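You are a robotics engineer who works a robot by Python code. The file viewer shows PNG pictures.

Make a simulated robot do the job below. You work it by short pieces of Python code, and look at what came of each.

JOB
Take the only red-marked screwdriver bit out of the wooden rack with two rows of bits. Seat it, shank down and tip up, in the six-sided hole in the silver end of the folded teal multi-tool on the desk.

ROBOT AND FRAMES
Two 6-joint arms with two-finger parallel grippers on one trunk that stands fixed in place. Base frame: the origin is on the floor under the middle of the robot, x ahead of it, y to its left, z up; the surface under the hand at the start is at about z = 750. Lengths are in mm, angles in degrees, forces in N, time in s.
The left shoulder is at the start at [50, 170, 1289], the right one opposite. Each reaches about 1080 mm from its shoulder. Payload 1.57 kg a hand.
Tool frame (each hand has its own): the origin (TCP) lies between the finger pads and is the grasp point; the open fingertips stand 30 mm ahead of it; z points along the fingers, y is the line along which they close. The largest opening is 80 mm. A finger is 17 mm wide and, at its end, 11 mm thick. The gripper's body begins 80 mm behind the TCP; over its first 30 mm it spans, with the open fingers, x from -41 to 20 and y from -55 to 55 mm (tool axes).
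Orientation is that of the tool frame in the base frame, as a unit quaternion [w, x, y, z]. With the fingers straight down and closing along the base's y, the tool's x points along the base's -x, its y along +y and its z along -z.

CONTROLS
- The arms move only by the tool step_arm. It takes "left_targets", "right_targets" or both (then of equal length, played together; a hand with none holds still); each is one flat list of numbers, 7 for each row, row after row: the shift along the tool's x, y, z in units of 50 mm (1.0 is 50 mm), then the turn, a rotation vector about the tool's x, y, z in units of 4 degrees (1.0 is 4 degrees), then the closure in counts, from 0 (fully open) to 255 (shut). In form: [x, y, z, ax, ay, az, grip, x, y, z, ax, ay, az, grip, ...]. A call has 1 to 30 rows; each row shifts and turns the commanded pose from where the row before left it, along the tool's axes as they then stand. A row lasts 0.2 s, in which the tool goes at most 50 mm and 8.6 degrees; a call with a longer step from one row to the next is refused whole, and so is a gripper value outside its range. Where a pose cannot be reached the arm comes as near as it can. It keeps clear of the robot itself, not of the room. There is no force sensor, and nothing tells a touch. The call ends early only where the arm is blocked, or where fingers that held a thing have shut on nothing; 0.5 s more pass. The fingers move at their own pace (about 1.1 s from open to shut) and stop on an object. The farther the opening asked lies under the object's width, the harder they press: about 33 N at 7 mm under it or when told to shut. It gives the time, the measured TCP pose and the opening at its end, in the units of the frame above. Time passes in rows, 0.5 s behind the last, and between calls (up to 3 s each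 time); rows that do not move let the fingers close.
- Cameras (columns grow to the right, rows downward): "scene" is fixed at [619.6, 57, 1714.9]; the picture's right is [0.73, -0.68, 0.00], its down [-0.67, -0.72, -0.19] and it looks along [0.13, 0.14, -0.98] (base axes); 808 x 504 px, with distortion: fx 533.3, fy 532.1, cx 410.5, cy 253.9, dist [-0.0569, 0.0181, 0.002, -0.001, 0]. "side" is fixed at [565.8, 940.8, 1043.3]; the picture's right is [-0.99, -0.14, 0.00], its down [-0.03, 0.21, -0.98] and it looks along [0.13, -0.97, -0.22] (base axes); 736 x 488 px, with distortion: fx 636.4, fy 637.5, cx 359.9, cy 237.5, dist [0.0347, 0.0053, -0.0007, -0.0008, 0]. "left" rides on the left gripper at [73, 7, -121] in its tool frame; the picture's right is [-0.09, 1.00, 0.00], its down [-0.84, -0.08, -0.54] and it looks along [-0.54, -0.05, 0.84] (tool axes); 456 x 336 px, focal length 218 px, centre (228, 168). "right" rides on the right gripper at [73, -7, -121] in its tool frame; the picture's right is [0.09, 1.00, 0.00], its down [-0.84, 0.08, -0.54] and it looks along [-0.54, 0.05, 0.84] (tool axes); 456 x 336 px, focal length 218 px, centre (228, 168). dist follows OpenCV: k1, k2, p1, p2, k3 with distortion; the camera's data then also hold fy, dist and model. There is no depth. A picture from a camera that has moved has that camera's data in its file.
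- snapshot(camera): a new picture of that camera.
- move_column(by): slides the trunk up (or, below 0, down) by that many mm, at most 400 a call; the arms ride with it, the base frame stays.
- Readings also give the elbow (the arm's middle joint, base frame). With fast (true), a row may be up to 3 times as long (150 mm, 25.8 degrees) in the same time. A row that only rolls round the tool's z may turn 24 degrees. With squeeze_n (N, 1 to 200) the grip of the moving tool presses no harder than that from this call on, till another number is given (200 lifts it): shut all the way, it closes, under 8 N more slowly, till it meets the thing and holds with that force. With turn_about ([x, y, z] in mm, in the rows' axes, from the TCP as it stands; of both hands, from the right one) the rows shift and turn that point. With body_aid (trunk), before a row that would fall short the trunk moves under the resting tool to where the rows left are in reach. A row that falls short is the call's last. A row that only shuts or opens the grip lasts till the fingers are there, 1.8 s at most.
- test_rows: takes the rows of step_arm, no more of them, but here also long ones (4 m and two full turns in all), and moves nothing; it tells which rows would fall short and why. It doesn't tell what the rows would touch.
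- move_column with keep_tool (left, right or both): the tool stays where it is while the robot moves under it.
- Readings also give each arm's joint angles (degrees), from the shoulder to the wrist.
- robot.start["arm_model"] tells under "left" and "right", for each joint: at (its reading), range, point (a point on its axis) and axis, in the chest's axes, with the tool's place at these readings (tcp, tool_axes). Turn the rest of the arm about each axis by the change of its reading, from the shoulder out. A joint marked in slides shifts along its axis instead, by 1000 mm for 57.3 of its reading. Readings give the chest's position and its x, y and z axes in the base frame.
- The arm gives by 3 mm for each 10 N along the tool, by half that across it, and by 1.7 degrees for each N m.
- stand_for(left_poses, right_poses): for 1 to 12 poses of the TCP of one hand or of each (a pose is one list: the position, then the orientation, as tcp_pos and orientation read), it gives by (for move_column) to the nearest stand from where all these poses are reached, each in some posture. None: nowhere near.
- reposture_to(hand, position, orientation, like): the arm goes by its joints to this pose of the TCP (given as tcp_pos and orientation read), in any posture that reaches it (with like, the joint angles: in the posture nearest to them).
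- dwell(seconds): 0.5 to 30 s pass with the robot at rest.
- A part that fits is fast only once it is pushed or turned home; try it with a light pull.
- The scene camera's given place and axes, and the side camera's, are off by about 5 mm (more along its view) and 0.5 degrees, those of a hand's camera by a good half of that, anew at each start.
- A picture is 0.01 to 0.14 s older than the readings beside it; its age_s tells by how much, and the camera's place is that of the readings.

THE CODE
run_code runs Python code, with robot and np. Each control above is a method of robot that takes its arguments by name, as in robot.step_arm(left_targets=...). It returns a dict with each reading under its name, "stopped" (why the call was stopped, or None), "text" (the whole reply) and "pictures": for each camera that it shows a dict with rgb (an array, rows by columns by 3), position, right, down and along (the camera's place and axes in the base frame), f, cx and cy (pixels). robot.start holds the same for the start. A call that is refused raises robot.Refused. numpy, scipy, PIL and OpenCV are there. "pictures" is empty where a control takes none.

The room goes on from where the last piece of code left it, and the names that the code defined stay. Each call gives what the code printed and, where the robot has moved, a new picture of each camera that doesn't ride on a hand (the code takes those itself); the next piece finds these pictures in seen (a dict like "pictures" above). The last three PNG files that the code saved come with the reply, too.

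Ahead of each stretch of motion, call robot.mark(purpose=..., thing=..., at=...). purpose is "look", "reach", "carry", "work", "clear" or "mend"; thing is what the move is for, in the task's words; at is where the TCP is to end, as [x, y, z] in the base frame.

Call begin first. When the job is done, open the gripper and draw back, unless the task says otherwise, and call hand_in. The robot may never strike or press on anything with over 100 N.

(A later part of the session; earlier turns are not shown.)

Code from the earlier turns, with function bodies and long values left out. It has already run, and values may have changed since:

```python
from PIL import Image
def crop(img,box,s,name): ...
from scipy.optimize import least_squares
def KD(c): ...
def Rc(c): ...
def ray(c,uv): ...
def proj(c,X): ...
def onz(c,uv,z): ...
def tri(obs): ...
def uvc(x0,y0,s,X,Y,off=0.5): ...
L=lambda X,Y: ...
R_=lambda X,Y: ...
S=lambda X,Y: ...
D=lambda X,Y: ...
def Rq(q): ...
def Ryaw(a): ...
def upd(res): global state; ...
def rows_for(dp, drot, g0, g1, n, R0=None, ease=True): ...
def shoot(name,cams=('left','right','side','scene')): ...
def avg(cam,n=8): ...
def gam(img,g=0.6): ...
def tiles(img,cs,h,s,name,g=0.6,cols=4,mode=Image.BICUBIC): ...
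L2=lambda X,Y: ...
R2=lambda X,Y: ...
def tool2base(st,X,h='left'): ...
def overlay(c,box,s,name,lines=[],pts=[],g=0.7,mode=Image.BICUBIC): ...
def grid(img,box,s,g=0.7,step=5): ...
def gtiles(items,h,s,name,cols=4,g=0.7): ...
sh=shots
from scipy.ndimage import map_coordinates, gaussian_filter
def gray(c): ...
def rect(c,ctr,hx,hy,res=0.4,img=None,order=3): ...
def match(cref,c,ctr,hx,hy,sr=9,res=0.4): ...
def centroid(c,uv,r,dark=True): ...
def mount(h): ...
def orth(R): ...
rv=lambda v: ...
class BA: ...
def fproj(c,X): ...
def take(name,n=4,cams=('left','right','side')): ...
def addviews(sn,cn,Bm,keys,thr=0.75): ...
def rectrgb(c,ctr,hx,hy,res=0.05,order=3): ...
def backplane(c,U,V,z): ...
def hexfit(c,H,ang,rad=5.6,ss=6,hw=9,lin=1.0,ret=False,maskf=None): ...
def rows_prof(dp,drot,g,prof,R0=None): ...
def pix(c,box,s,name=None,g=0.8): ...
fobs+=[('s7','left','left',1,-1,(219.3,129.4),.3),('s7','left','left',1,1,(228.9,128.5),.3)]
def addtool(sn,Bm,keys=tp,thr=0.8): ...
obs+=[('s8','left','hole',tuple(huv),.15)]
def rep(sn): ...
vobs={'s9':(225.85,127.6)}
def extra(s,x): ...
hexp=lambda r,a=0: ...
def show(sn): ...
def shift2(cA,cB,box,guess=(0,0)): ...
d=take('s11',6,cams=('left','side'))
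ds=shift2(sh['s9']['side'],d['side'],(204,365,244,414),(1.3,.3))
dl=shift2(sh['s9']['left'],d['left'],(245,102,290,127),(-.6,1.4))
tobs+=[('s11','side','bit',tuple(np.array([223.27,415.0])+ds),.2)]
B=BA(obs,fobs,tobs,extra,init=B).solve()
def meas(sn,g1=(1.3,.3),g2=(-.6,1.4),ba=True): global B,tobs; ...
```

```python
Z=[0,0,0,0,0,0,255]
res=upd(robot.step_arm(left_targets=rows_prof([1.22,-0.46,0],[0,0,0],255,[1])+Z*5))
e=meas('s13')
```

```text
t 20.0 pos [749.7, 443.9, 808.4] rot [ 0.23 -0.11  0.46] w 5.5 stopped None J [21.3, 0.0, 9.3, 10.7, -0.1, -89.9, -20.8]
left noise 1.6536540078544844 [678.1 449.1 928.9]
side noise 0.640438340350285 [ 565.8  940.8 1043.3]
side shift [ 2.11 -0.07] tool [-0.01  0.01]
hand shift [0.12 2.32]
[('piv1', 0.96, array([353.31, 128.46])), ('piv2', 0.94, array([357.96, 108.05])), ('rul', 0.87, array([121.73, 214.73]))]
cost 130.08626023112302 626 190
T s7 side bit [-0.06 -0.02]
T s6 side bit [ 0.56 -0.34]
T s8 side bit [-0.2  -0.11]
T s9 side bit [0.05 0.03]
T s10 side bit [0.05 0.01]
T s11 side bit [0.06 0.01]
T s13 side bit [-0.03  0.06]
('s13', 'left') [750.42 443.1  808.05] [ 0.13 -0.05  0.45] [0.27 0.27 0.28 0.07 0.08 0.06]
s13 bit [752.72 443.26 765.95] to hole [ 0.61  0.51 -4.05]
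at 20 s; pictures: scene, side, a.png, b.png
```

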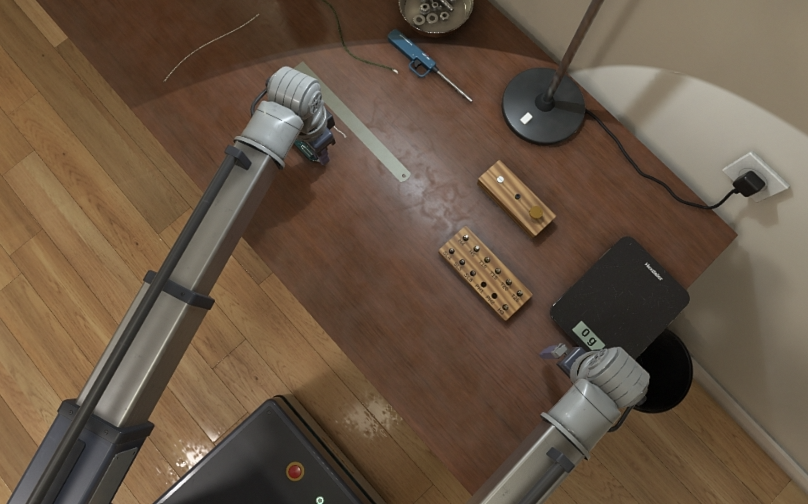

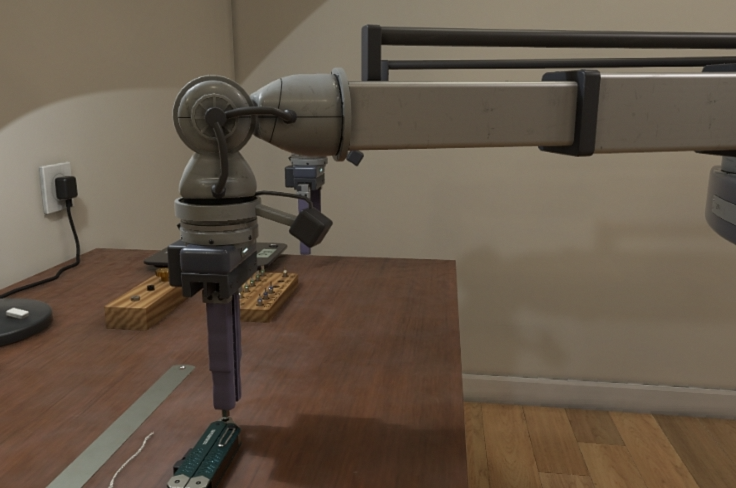

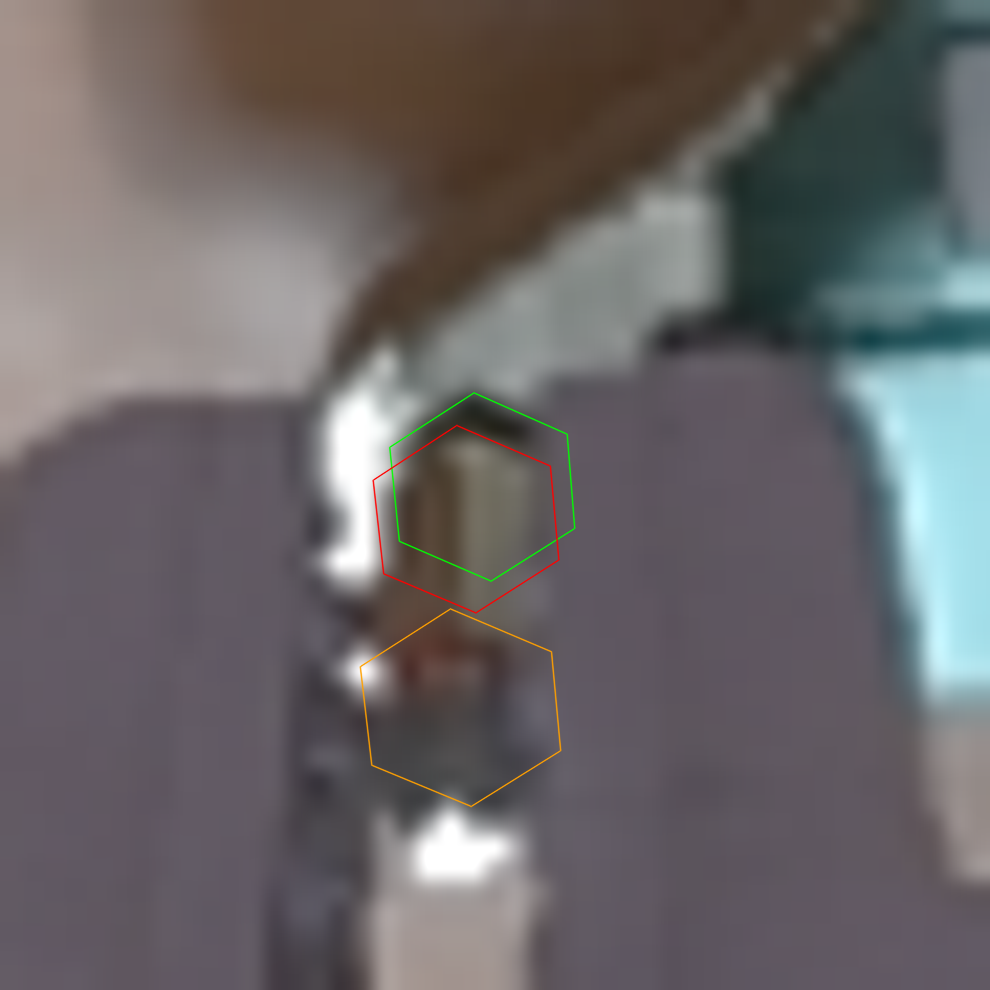

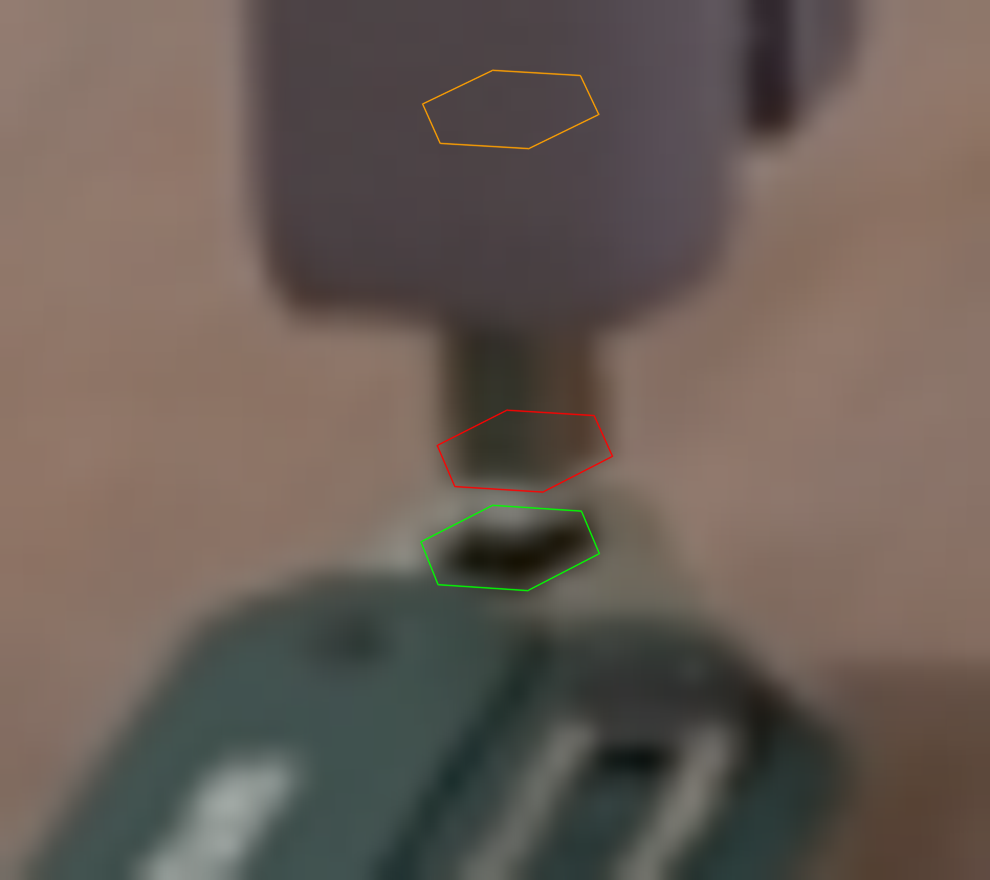

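```python
boxes={'collar1':(535,62,610,160),'collar2':(320,55,390,160),'wrist':(168,70,260,150),'body':(165,200,260,300),'tip':(204,365,244,414),'rightH':(283,160,328,205)}
for sn in ['s10','s11','s12','s13']:
    print(sn,{k:shift2(sh['s9']['side'],sh[sn]['side'],b,(.5,.1)).round(2).tolist() for k,b in boxes.items()})
for sn in ['s8','s9','s10','s11','s12','s13']:
    s_=sh[sn]['state']; print(sn,s_['t'],s_['left_tcp_pos'],s_['left_joint angles'],s_['left_elbow'],s_['chest position'],s_['chest axes'][0],s_['right_tcp_pos'],sh[sn]['side']['age_s'],sh[sn]['left']['age_s'])
meas('s13b',(2.2,.5),(-1,3),ba=False)
```

```text
s10 {'collar1': [0.45, 0.03], 'collar2': [0.9, 0.05], 'wrist': [0.89, 0.07], 'body': [0.76, 0.11], 'tip': [0.79, 0.18], 'rightH': [-0.04, -0.0]}
s11 {'collar1': [1.48, 0.05], 'collar2': [2.64, 0.08], 'wrist': [2.64, 0.1], 'body': [2.31, 0.33], 'tip': [2.25, 0.52], 'rightH': [-0.03, -0.03]}
s12 {'collar1': [1.68, 0.04], 'collar2': [2.89, 0.08], 'wrist': [2.87, 0.1], 'body': [2.55, 0.35], 'tip': [2.48, 0.58], 'rightH': [-0.03, -0.04]}
s13 {'collar1': [0.98, 0.04], 'collar2': [2.26, 0.05], 'wrist': [2.45, 0.1], 'body': [2.17, 0.04], 'tip': [2.11, -0.07], 'rightH': [-0.03, -0.07]}
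s8 16.0 [752.4, 443.0, 841.5] [21.2, 0.0, 9.4, 10.8, -0.1, -89.9, -20.7] [660.0, 407.8, 1062.3] [1.1, 0.3, 1061.3] [1.0, 0.0, -0.0009] [798.0, -142.2, 840.5] 0.053 0.043
s9 17.1 [752.1, 443.0, 806.6] [21.3, 0.0, 9.4, 10.8, -0.1, -89.9, -20.8] [656.4, 405.7, 1027.8] [1.3, 0.6, 1029.3] [1.0, 0.0, -0.0008] [799.1, -141.1, 808.2] 0.038 0.028
s10 17.6 [750.3, 443.2, 805.9] [21.3, 0.0, 9.4, 10.8, -0.1, -89.9, -20.8] [655.8, 407.5, 1028.7] [1.3, 0.6, 1029.3] [1.0, 0.0, -0.0009] [799.1, -141.1, 808.1] 0.028 0.05
s11 18.3 [750.2, 445.2, 809.3] [21.4, 0.0, 9.3, 10.7, -0.1, -89.9, -20.9] [654.6, 407.1, 1029.5] [1.3, 0.6, 1029.3] [1.0, 0.0, -0.0009] [799.2, -141.1, 808.1] 0.047 0.036
s12 18.8 [750.1, 445.3, 809.3] [21.4, 0.0, 9.3, 10.7, -0.1, -89.9, -20.9] [654.6, 407.1, 1029.5] [1.3, 0.6, 1029.3] [1.0, 0.0, -0.0009] [799.1, -141.1, 808.1] 0.026 0.049
s13 20.0 [749.7, 443.9, 808.4] [21.3, 0.0, 9.3, 10.7, -0.1, -89.9, -20.8] [656.2, 405.3, 1028.8] [1.3, 0.6, 1029.3] [1.0, 0.0, -0.0009] [799.1, -141.1, 808.1] 0.039 0.028
left noise 3.8615877571588033 [678.1 449.1 928.9]
side noise 0.6396932579439166 [ 565.8  940.8 1043.3]
side shift [ 2.11 -0.06] tool [-0.01  0.01]
hand shift [0.11 2.32]
at 20 s; pictures: none, as the robot has not moved
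```

```python
res=upd(robot.step_arm(left_targets=rows_prof([0.55,0.42,0],[0,0,0],255,[1])+Z*5))
e=meas('s14')
```

```text
t 21.3 pos [752.4, 444.5, 807.1] rot [ 0.23 -0.11  0.46] w 5.5 stopped None J [21.3, 0.0, 9.4, 10.8, -0.1, -89.9, -20.8]
left noise 2.114462424456345 [679.1 449.8 929.5]
side noise 0.6399989691613953 [ 565.8  940.8 1043.3]
side shift [0.23 0.43] tool [-0.  0.]
hand shift [-1.02  0.71]
[('piv1', 0.96, array([352.38, 126.9 ])), ('piv2', 0.96, array([356.89, 106.4 ])), ('rul', 0.84, array([120.49, 214.02]))]
cost 136.08833004965462 648 196
T s7 side bit [-0.07 -0.03]
T s6 side bit [ 0.56 -0.34]
T s8 side bit [-0.22 -0.11]
T s9 side bit [0.04 0.03]
T s10 side bit [0.04 0.01]
T s11 side bit [0.05 0.02]
T s13 side bit [-0.03  0.07]
T s14 side bit [ 0.05 -0.01]
('s14', 'left') [751.83 444.03 808.  ] [ 0.21 -0.08  0.46] [0.25 0.25 0.27 0.07 0.08 0.06]
s14 bit [754.17 444.26 765.89] to hole [-0.71 -0.41 -4.02]
at 21 s; pictures: scene, side, a.png, b.png
```

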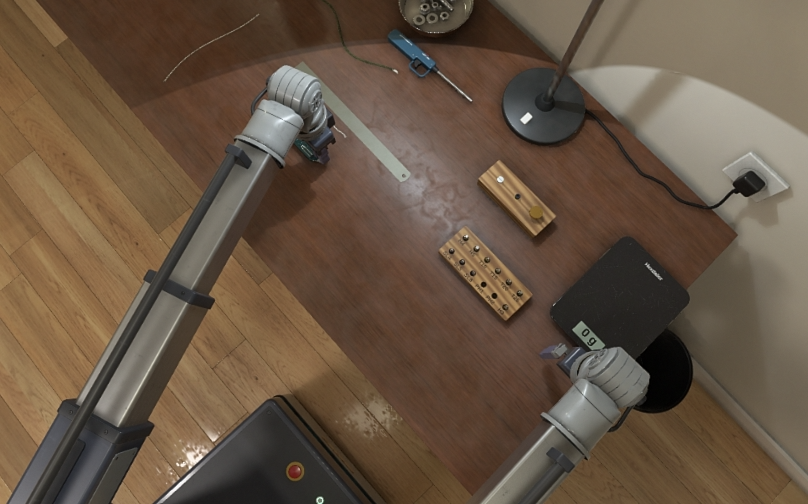

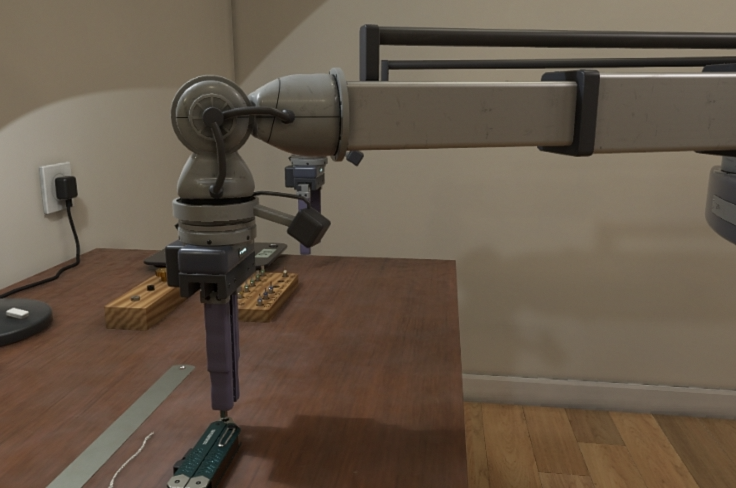

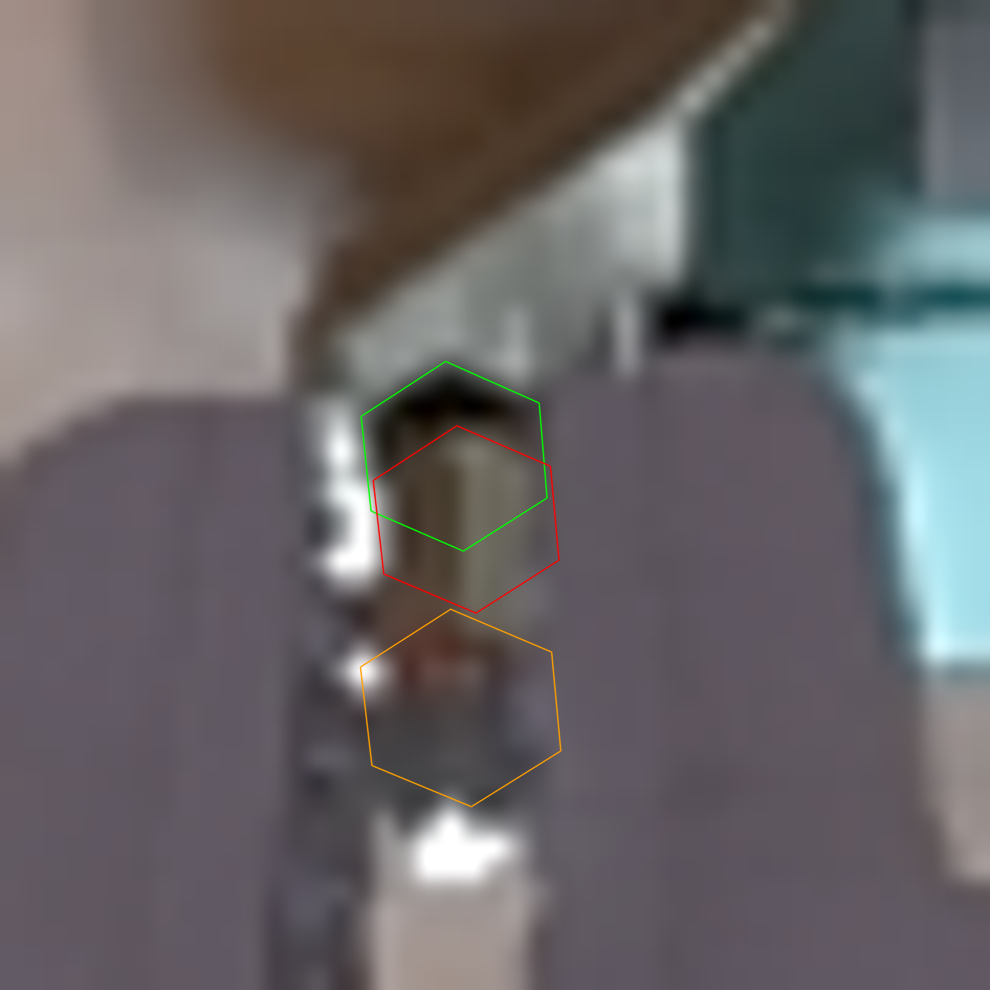

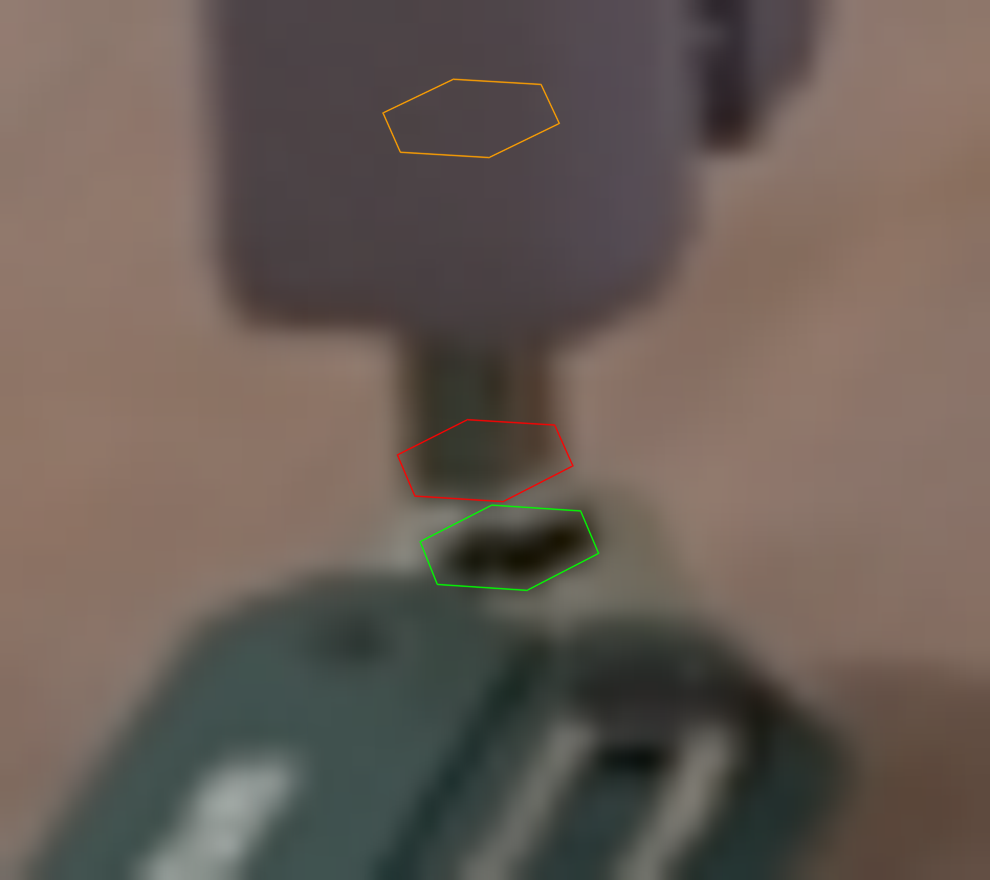

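```python
robot.mark(purpose='carry',thing='red-marked screwdriver bit',at=[751.1,443.6,796])
res=upd(robot.move_column(by=-5.0)); print(res['text'])
def look(sn,gz,n=5):
    d=take(sn,n,cams=('left','side')); r9=sh['s14']
    out={k:shift2(r9['side'],d['side'],b,(0,gz*g)).round(2).tolist() for k,b,g in [('collar1',boxes['collar1'],1.08),('wrist',boxes['wrist'],1.25),('body',boxes['body'],1.15),('tip',(204,365,244,402),1.03),('rightH',(283,160,328,185),.58)]}
    print(out,'tool',shift2(r9['side'],d['side'],(175,436,240,457)))
    print('hand: tool shift',shift2(r9['left'],d['left'],(250,102,295,122),(0,gz*.55)),'bit in hand',shift2(r9['left'],d['left'],(220,138,230,155)))
    Image.fromarray(grid(d['left']['avg'],(200,108,260,160),18)).save('a.png')
    Image.fromarray(grid(d['side']['avg'],(200,395,250,440),20)).save('b.png')
look('s15',4.5)
```

```text
t 21.9 pos [751.0, 445.0, 802.5] rot [ 0.23 -0.11  0.46] w 5.5 stopped None J [21.3, 0.0, 9.4, 10.8, -0.2, -89.8, -20.8]
t: 21.9
left_tcp_pos: [751.0, 445.0, 802.5]
left_orientation: [0.001, -0.004, 1.0, 0.002]
left_width: 5.5
left_joint angles: [21.3, 0.0, 9.4, 10.8, -0.2, -89.8, -20.8]
left_elbow: [656.9, 406.1, 1024.4]
right_tcp_pos: [797.5, -140.9, 802.8]
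right_orientation: [-0.001, 0.0, 1.0, 0.001]
right_width: 79.8
right_joint angles: [-2.2, 0.0, 8.5, 11.4, 0.0, -90.0, 2.2]
right_elbow: [700.9, -146.7, 1024.0]
trunk travel left (down, up): [-529.0, 441.0]
chest position: [0.3, 0.3, 1024.8]
chest axes: [[1.0, 0.0, -0.0002], [0.0, 1.0, -0.0001], [0.0002, 0.0001, 1.0]]
left noise 1.032810119338621 [677.8 448.3 925. ]
side noise 0.6404615947236629 [ 565.8  940.8 1043.3]
{'collar1': [0.3, 4.89], 'wrist': [1.82, 5.57], 'body': [1.29, 4.79], 'tip': [0.93, 4.06], 'rightH': [0.09, 2.41]} tool [-0.02  0.01]
hand: tool shift [1.91 2.42] bit in hand [0. 0.]
at 22 s; pictures: scene, side, a.png, b.png
```

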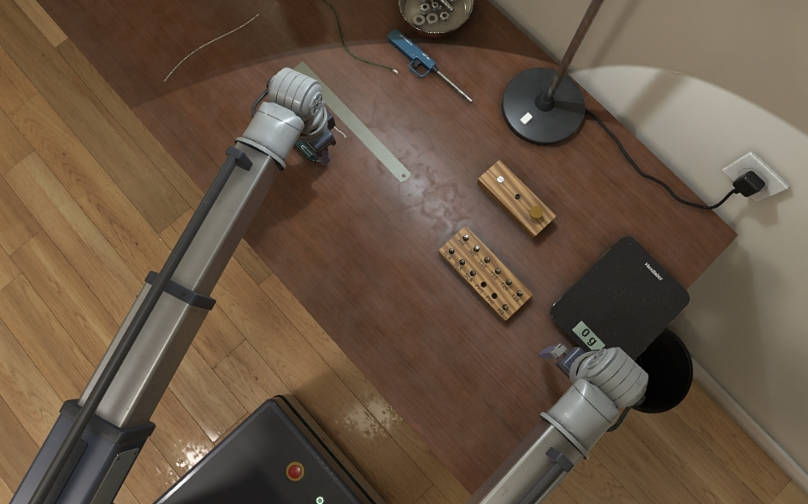

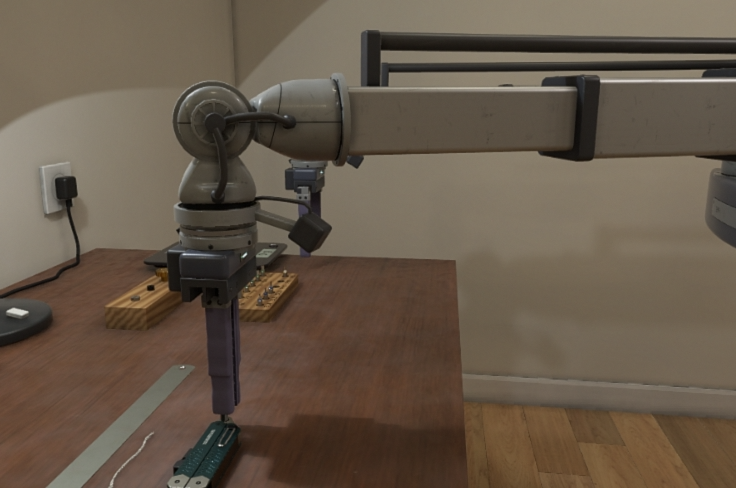

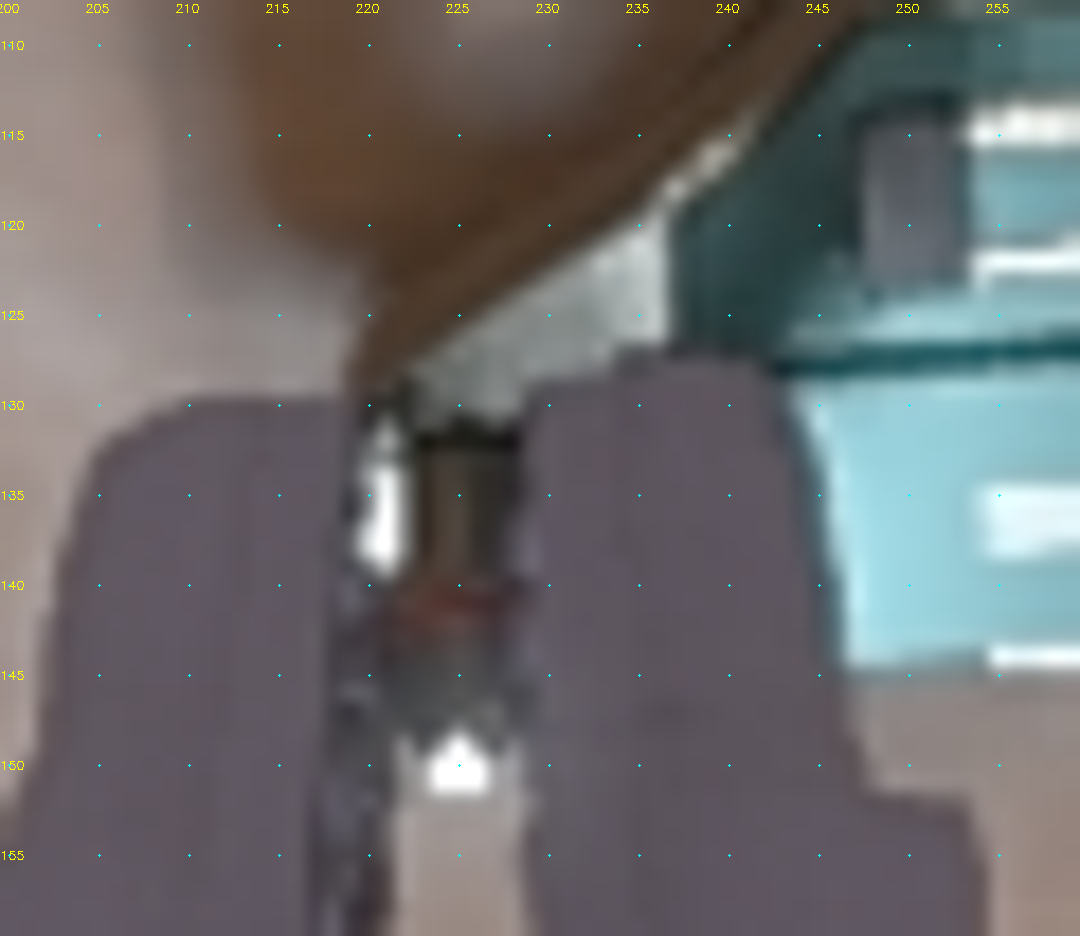

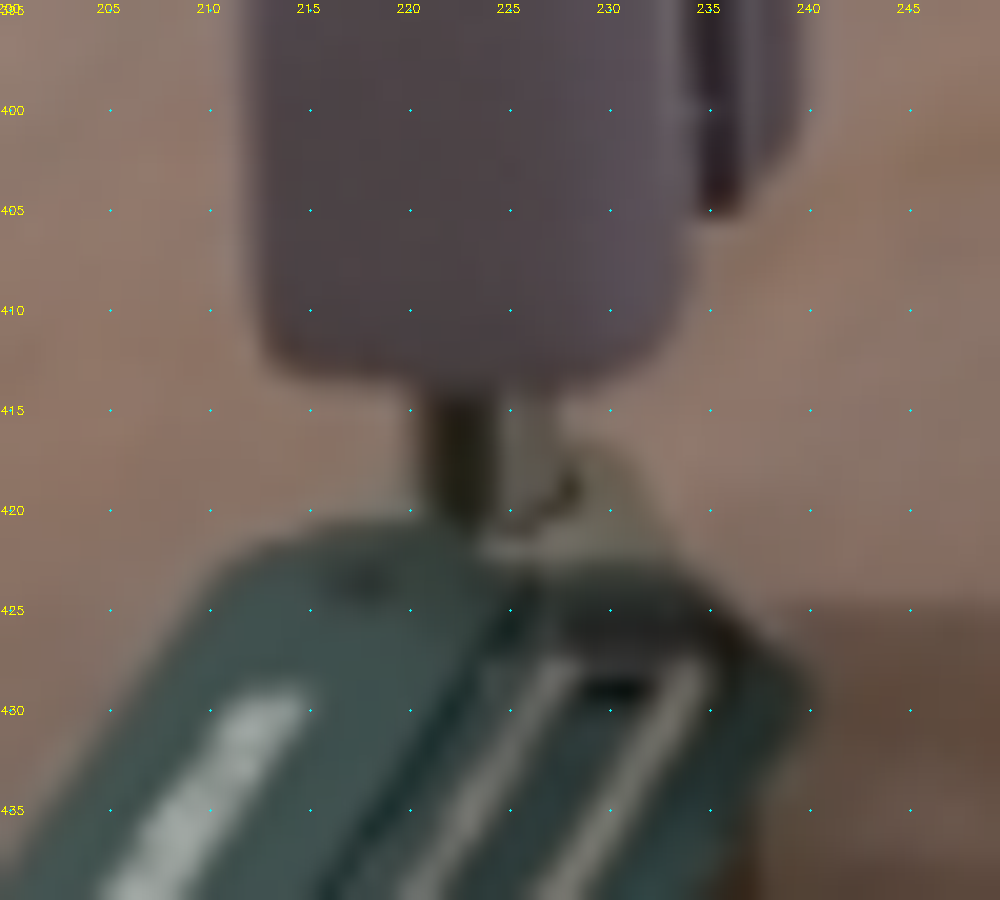

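```python
addtool('s15',B,['piv1','piv2','rul'])
print(gray(sh['s15']['side'])[412:424,217:233].round().astype(int))
print(gray(sh['s15']['left'])[127:140,217:232].round().astype(int))
# local patch on the teal handle next to the hole
def localshift(sn,ref='s14'):
    ctr=B.get('p_hole')+[-11,21,3.1]
    uv,sc_=match(B.cam(ref,'left'),B.cam(sn,'left'),ctr,6,9); return ctr,uv,sc_
tobs+=[('s15','side','bit',(224.3,419.45),.25)]
B=BA(obs,fobs,tobs,extra,init=B).solve(); B.show([('s14','left'),('s15','left')]); rep('s14'); e=rep('s15'); show('s15')
ctr,uv,sc_=localshift('s15'); print(uv-proj(B.cam('s15','left'),ctr)[0],sc_)
```

```text
[('piv1', 0.93, array([355.43, 129.36])), ('piv2', 0.93, array([360.26, 108.74])), ('rul', 0.83, array([119.65, 217.03]))]
[[37 35 37 38 37 37 37 38 38 38 39 40 42 44 46 55]
 [42 37 38 36 36 36 36 36 37 35 36 38 40 49 61 74]
 [72 67 65 48 31 27 27 29 43 39 39 54 59 74 83 86]
 [87 88 86 60 28 15 15 25 54 51 53 79 82 87 89 89]
 [86 88 86 60 28 13 13 26 57 53 55 76 82 88 90 91]
 [87 88 84 61 28 13 13 25 54 54 53 57 63 71 83 92]
 [87 87 83 61 28 14 14 24 53 55 53 43 62 62 70 87]
 [86 87 81 62 30 14 13 24 53 54 49 28 56 63 65 80]
 [81 80 76 68 36 17 14 27 50 42 35 42 62 66 65 72]
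 [47 45 42 38 33 28 22 41 42 42 65 71 70 67 65 66]
 [38 36 33 32 32 32 34 56 67 64 71 71 65 62 60 61]
 [31 28 30 34 33 32 30 33 38 35 47 44 37 36 36 39]]
[[108 106  70  38  33  34  39  61  88  83  95  97 104 108 110]
 [110  99  51  34  34  43  67  72  75  81  96  94 108 101  98]
 [102  93  50  36  38  25  48  74  74  84 100  93  68  55  56]
 [ 59  61  47  26  25  23  44  59  61  80  98  91  46  51  55]
 [ 57  58  44  28  69  29  45  43  19  26  49  35  41  57  57]
 [ 59  59  47  62 126  49  10  14  12  12  10  10  46  59  57]
 [ 58  58  49  85  98  42  21  30  30  24  22  21  49  60  57]
 [ 59  58  55 127 214  85  24  33  33  23  20  22  43  59  57]
 [ 58  57  40  99 242  94  23  34  37  23  21  22  43  59  58]
 [ 58  55  34 112 255 100  24  34  40  24  22  32  52  58  57]
 [ 58  52  62 183 255 101  24  35  41  24  24  44  62  58  58]
 [ 57  50  70 195 255  99  26  37  40  25  26  46  69  59  57]
 [ 59  51  46  84 148  58  32  38  36  29  29  47  70  60  57]]
cost 144.39254013314235 668 202
T s7 side bit [-0.08 -0.03]
T s6 side bit [ 0.55 -0.34]
T s8 side bit [-0.23 -0.1 ]
T s9 side bit [0.03 0.04]
T s10 side bit [0.03 0.01]
T s11 side bit [0.04 0.02]
T s13 side bit [-0.04  0.07]
T s14 side bit [ 0.04 -0.  ]
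T s15 side bit [ 0.1  -0.02]
('s14', 'left') [751.79 444.07 807.93] [ 0.22 -0.08  0.47] [0.24 0.24 0.26 0.07 0.08 0.06]
('s15', 'left') [751.28 443.58 803.81] [ 0.25 -0.15  0.43] [0.24 0.27 0.27 0.07 0.08 0.06]
s14 bit [754.13 444.3  765.81] to hole [-0.71 -0.41 -4.02]
s15 bit [753.67 443.83 761.7 ] to hole [-0.25  0.06  0.09]
[-0.06  0.01] 0.96042025
at 22 s; pictures: a.png, b.png
```

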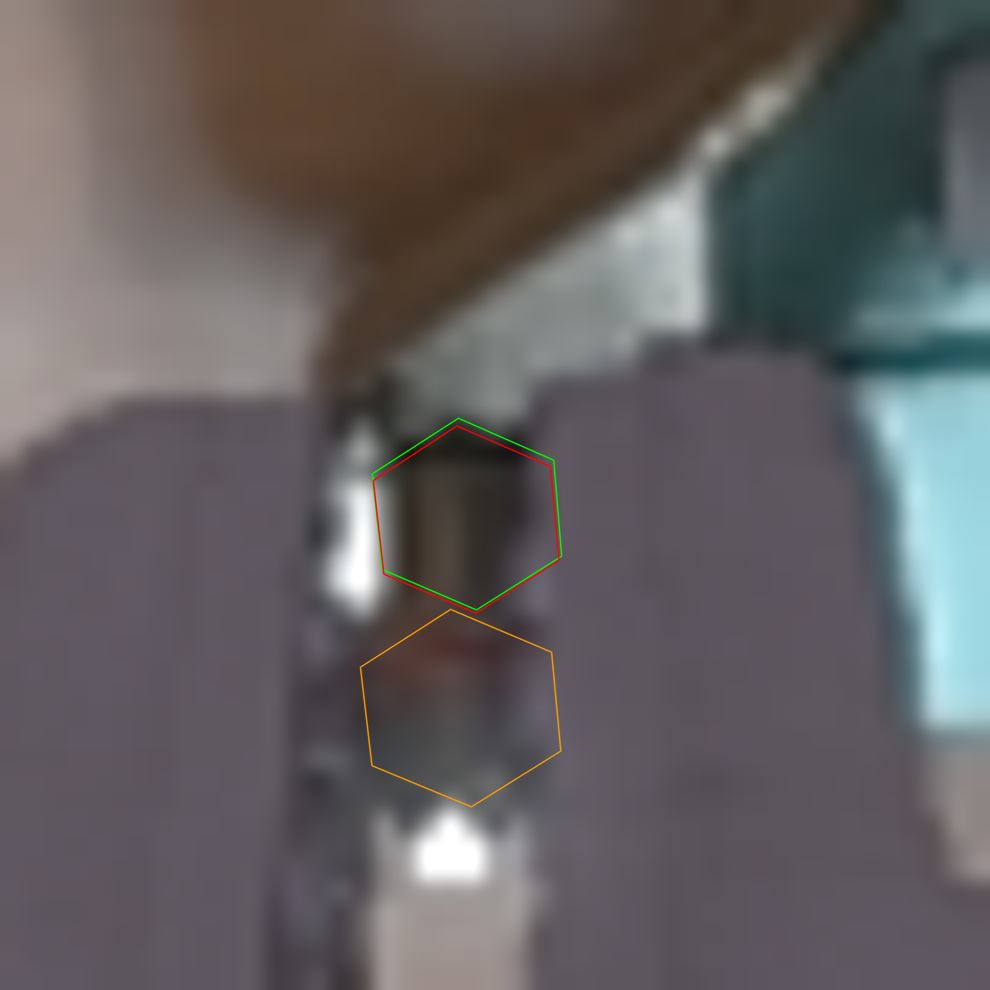

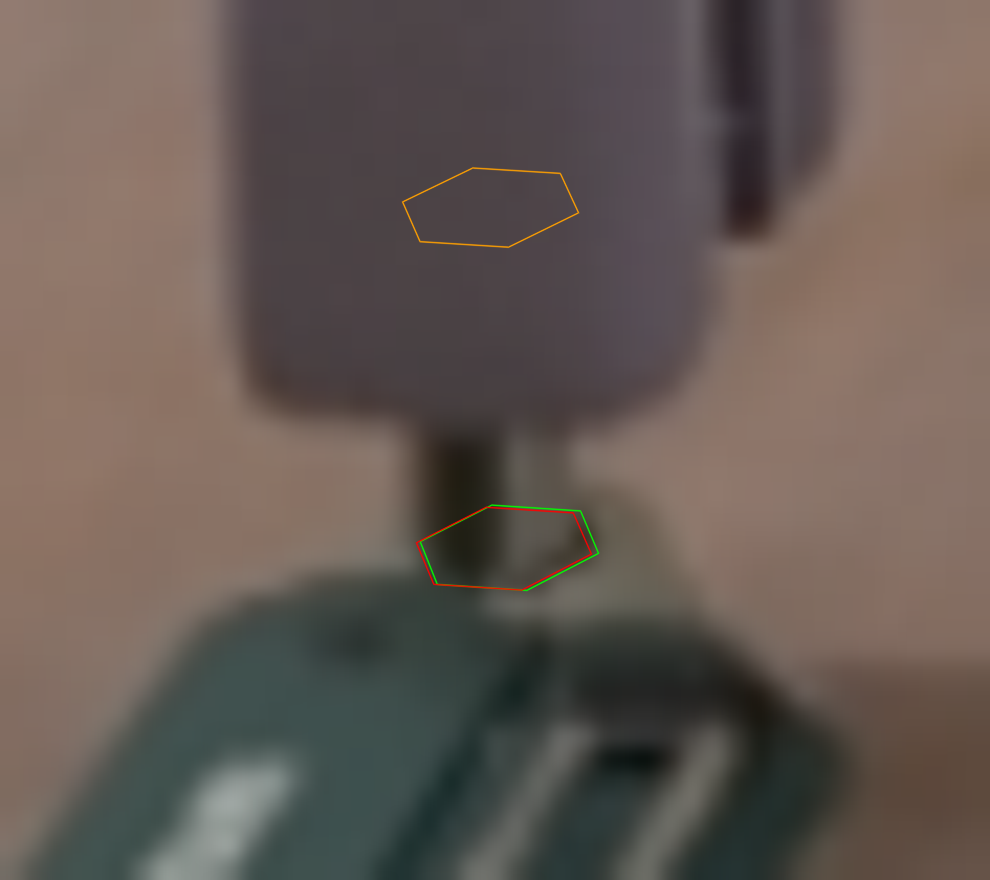

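```python
robot.mark(purpose='work',thing='red-marked screwdriver bit into the six-sided hole',at=[751.0,443.6,795])
res=upd(robot.step_arm(left_targets=rows_prof([-0.7,-0.15,0],[0,0,0],255,[1,1])+Z*3)); print(res['chest axes'],res['chest position'])
look('s16',5)
print(gray(sh['s16']['side'])[412:424,217:233].round().astype(int))
```

```text
t 23.0 pos [750.7, 445.2, 802.4] rot [ 0.11 -0.23  0.57] w 5.5 stopped None J [21.4, 0.0, 9.4, 10.8, 0.0, -89.8, -20.9]
[[1.0, 0.0, -0.0002], [0.0, 1.0, 0.0001], [0.0002, -0.0001, 1.0]] [0.4, 0.2, 1024.6]
left noise 2.335317551350926 [677.5 449.  925.1]
side noise 0.6401827227549098 [ 565.8  940.8 1043.3]
{'collar1': [0.71, 5.02], 'wrist': [2.25, 5.8], 'body': [1.59, 5.13], 'tip': [1.13, 4.27], 'rightH': [0.1, 2.48]} tool [-0.02  0.01]
hand: tool shift [1.57 2.84] bit in hand [ 0.07 -0.01]
[[37 37 37 38 38 37 38 37 38 38 38 40 43 44 46 54]
 [37 36 38 37 36 36 37 36 36 37 36 37 40 44 53 70]
 [63 62 62 51 33 28 31 31 35 37 35 41 51 64 76 85]
 [86 86 85 65 32 19 20 23 38 45 48 73 81 86 88 90]
 [87 89 86 65 32 17 17 19 36 43 49 73 83 88 90 91]
 [86 87 84 64 32 17 17 20 36 45 45 53 63 72 83 91]
 [86 87 82 62 31 16 16 20 36 45 44 35 55 62 69 87]
 [87 88 81 64 32 15 16 20 36 44 41 23 51 62 65 80]
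 [81 81 76 68 36 18 16 22 35 39 40 42 61 65 64 73]
 [48 46 41 38 33 28 23 39 44 48 66 70 69 65 64 67]
 [38 36 33 33 32 33 34 53 66 63 70 72 65 61 59 61]
 [32 28 30 33 34 33 30 35 42 36 47 44 38 35 35 39]]
at 23 s; pictures: scene, side, a.png, b.png
```

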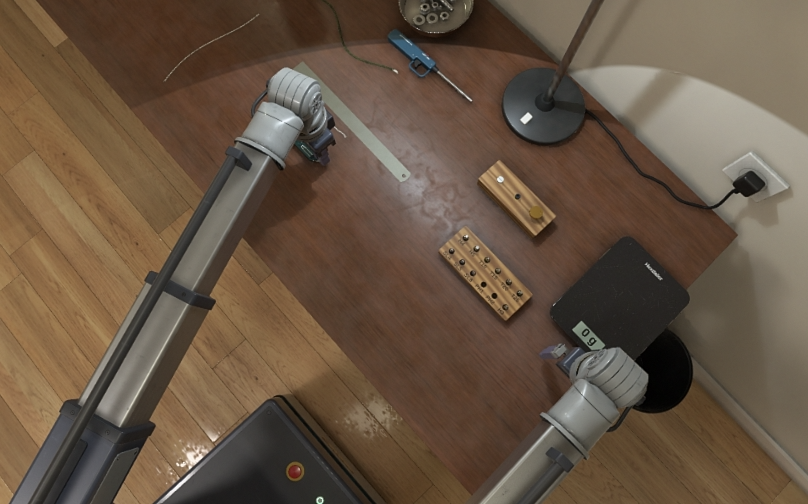

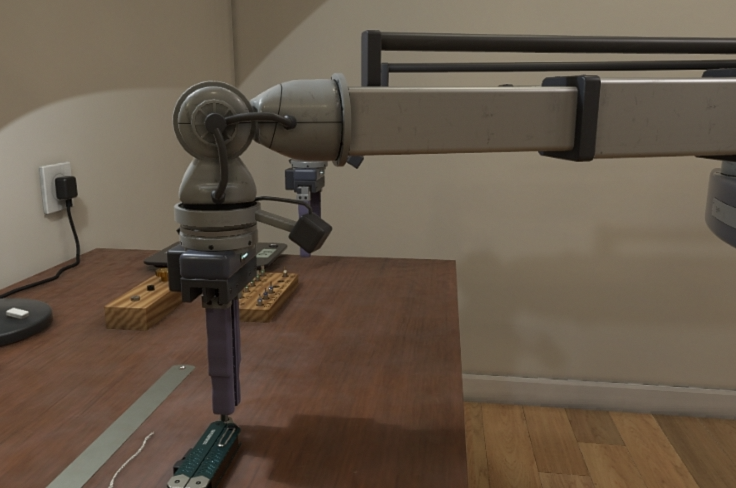

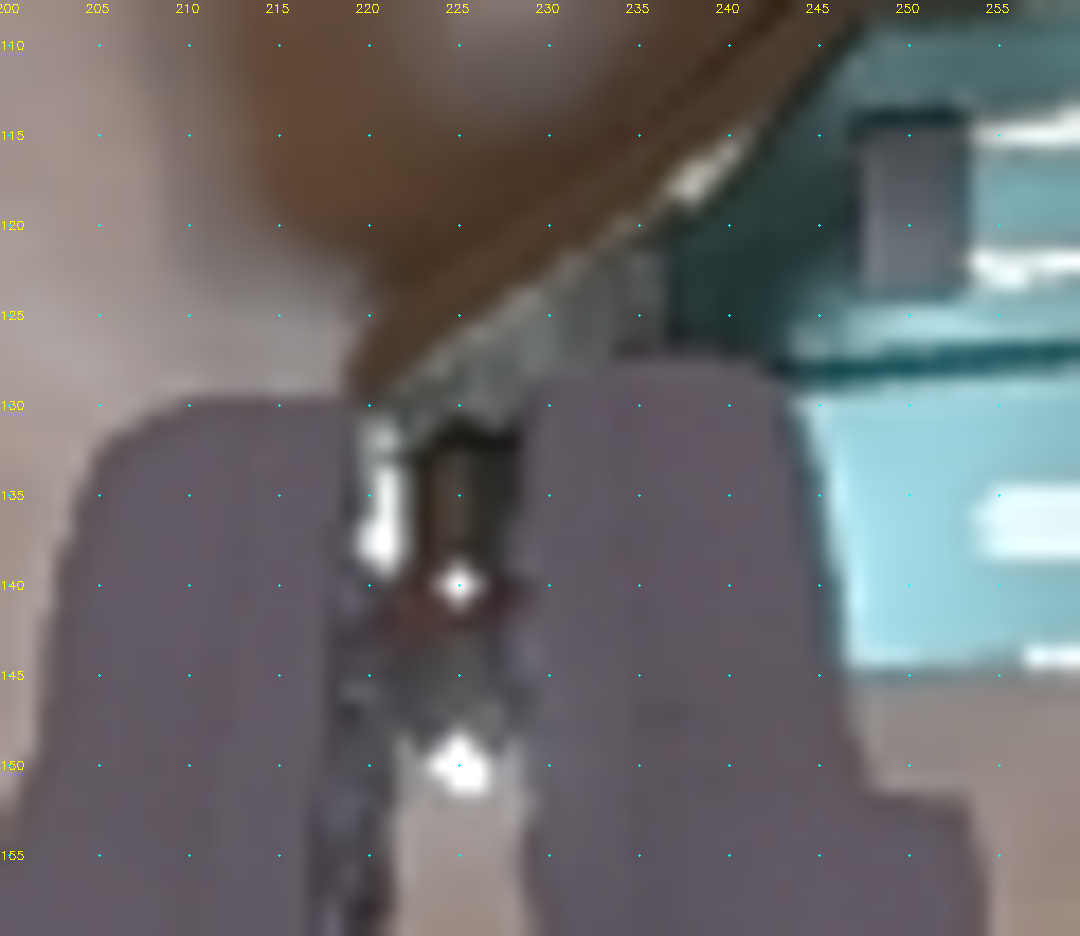

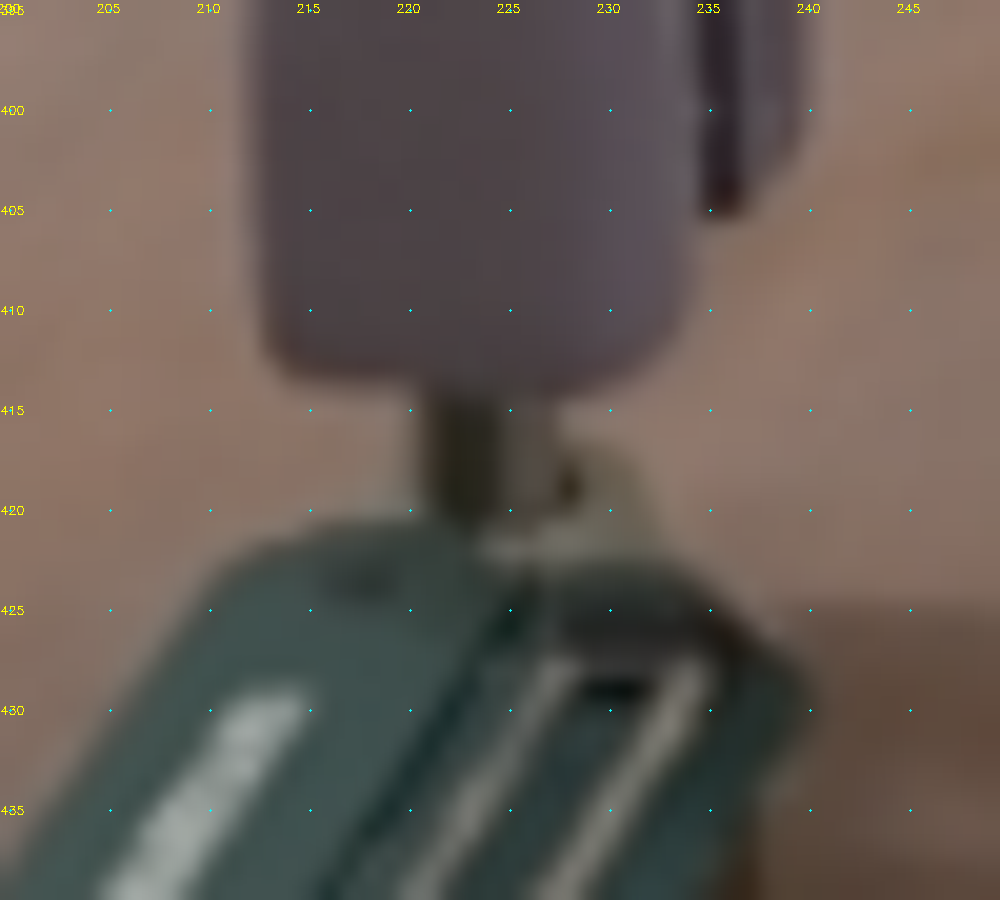

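```python
res=upd(robot.step_arm(left_targets=rows_prof([-0.8,-0.3,0],[0,0,0],255,[1,1])+Z*3)); print(res['chest axes'],res['chest position'])
look('s17',5)
print(gray(sh['s17']['side'])[412:424,217:233].round().astype(int))
```

```text
t 24.1 pos [748.0, 444.1, 803.7] rot [ 0.23 -0.23  0.57] w 5.5 stopped None J [21.4, 0.0, 9.3, 10.7, -0.1, -89.7, -20.9]
[[1.0, 0.0, -0.0004], [0.0, 1.0, -0.0001], [0.0004, 0.0001, 1.0]] [0.5, 0.3, 1024.6]
left noise 2.0401296186870805 [676.  448.8 924.5]
side noise 0.6401720491603121 [ 565.8  940.8 1043.3]
{'collar1': [1.17, 5.21], 'wrist': [3.69, 6.12], 'body': [2.85, 5.4], 'tip': [2.19, 4.59], 'rightH': [-0.02, 2.61]} tool [-0.01  0.  ]
hand: tool shift [1.66 4.05] bit in hand [ 0.06 -0.99]
[[36 37 37 38 38 38 38 38 38 38 38 39 40 43 45 47]
 [37 36 37 36 37 37 37 37 37 37 37 37 38 40 43 51]
 [61 57 55 47 35 31 32 34 35 38 36 37 39 42 55 74]
 [85 84 83 70 37 17 14 17 33 56 56 60 72 78 84 89]
 [87 89 88 75 35  9  9 11 34 62 63 66 82 91 92 91]
 [87 87 85 73 33 10  9 12 37 63 62 53 61 71 82 90]
 [87 86 84 70 32 11 10 16 42 65 63 47 54 60 68 85]
 [85 82 81 70 32 10 10 19 47 65 61 38 51 61 64 78]
 [80 76 78 73 37 13 10 21 47 62 53 45 60 65 65 72]
 [47 45 44 42 33 27 22 39 49 50 63 69 68 66 64 66]
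 [39 38 36 33 33 33 34 51 60 60 67 69 64 61 59 61]
 [33 30 32 34 33 34 32 34 36 36 45 43 37 36 36 39]]
at 24 s; pictures: scene, side, a.png, b.png
```

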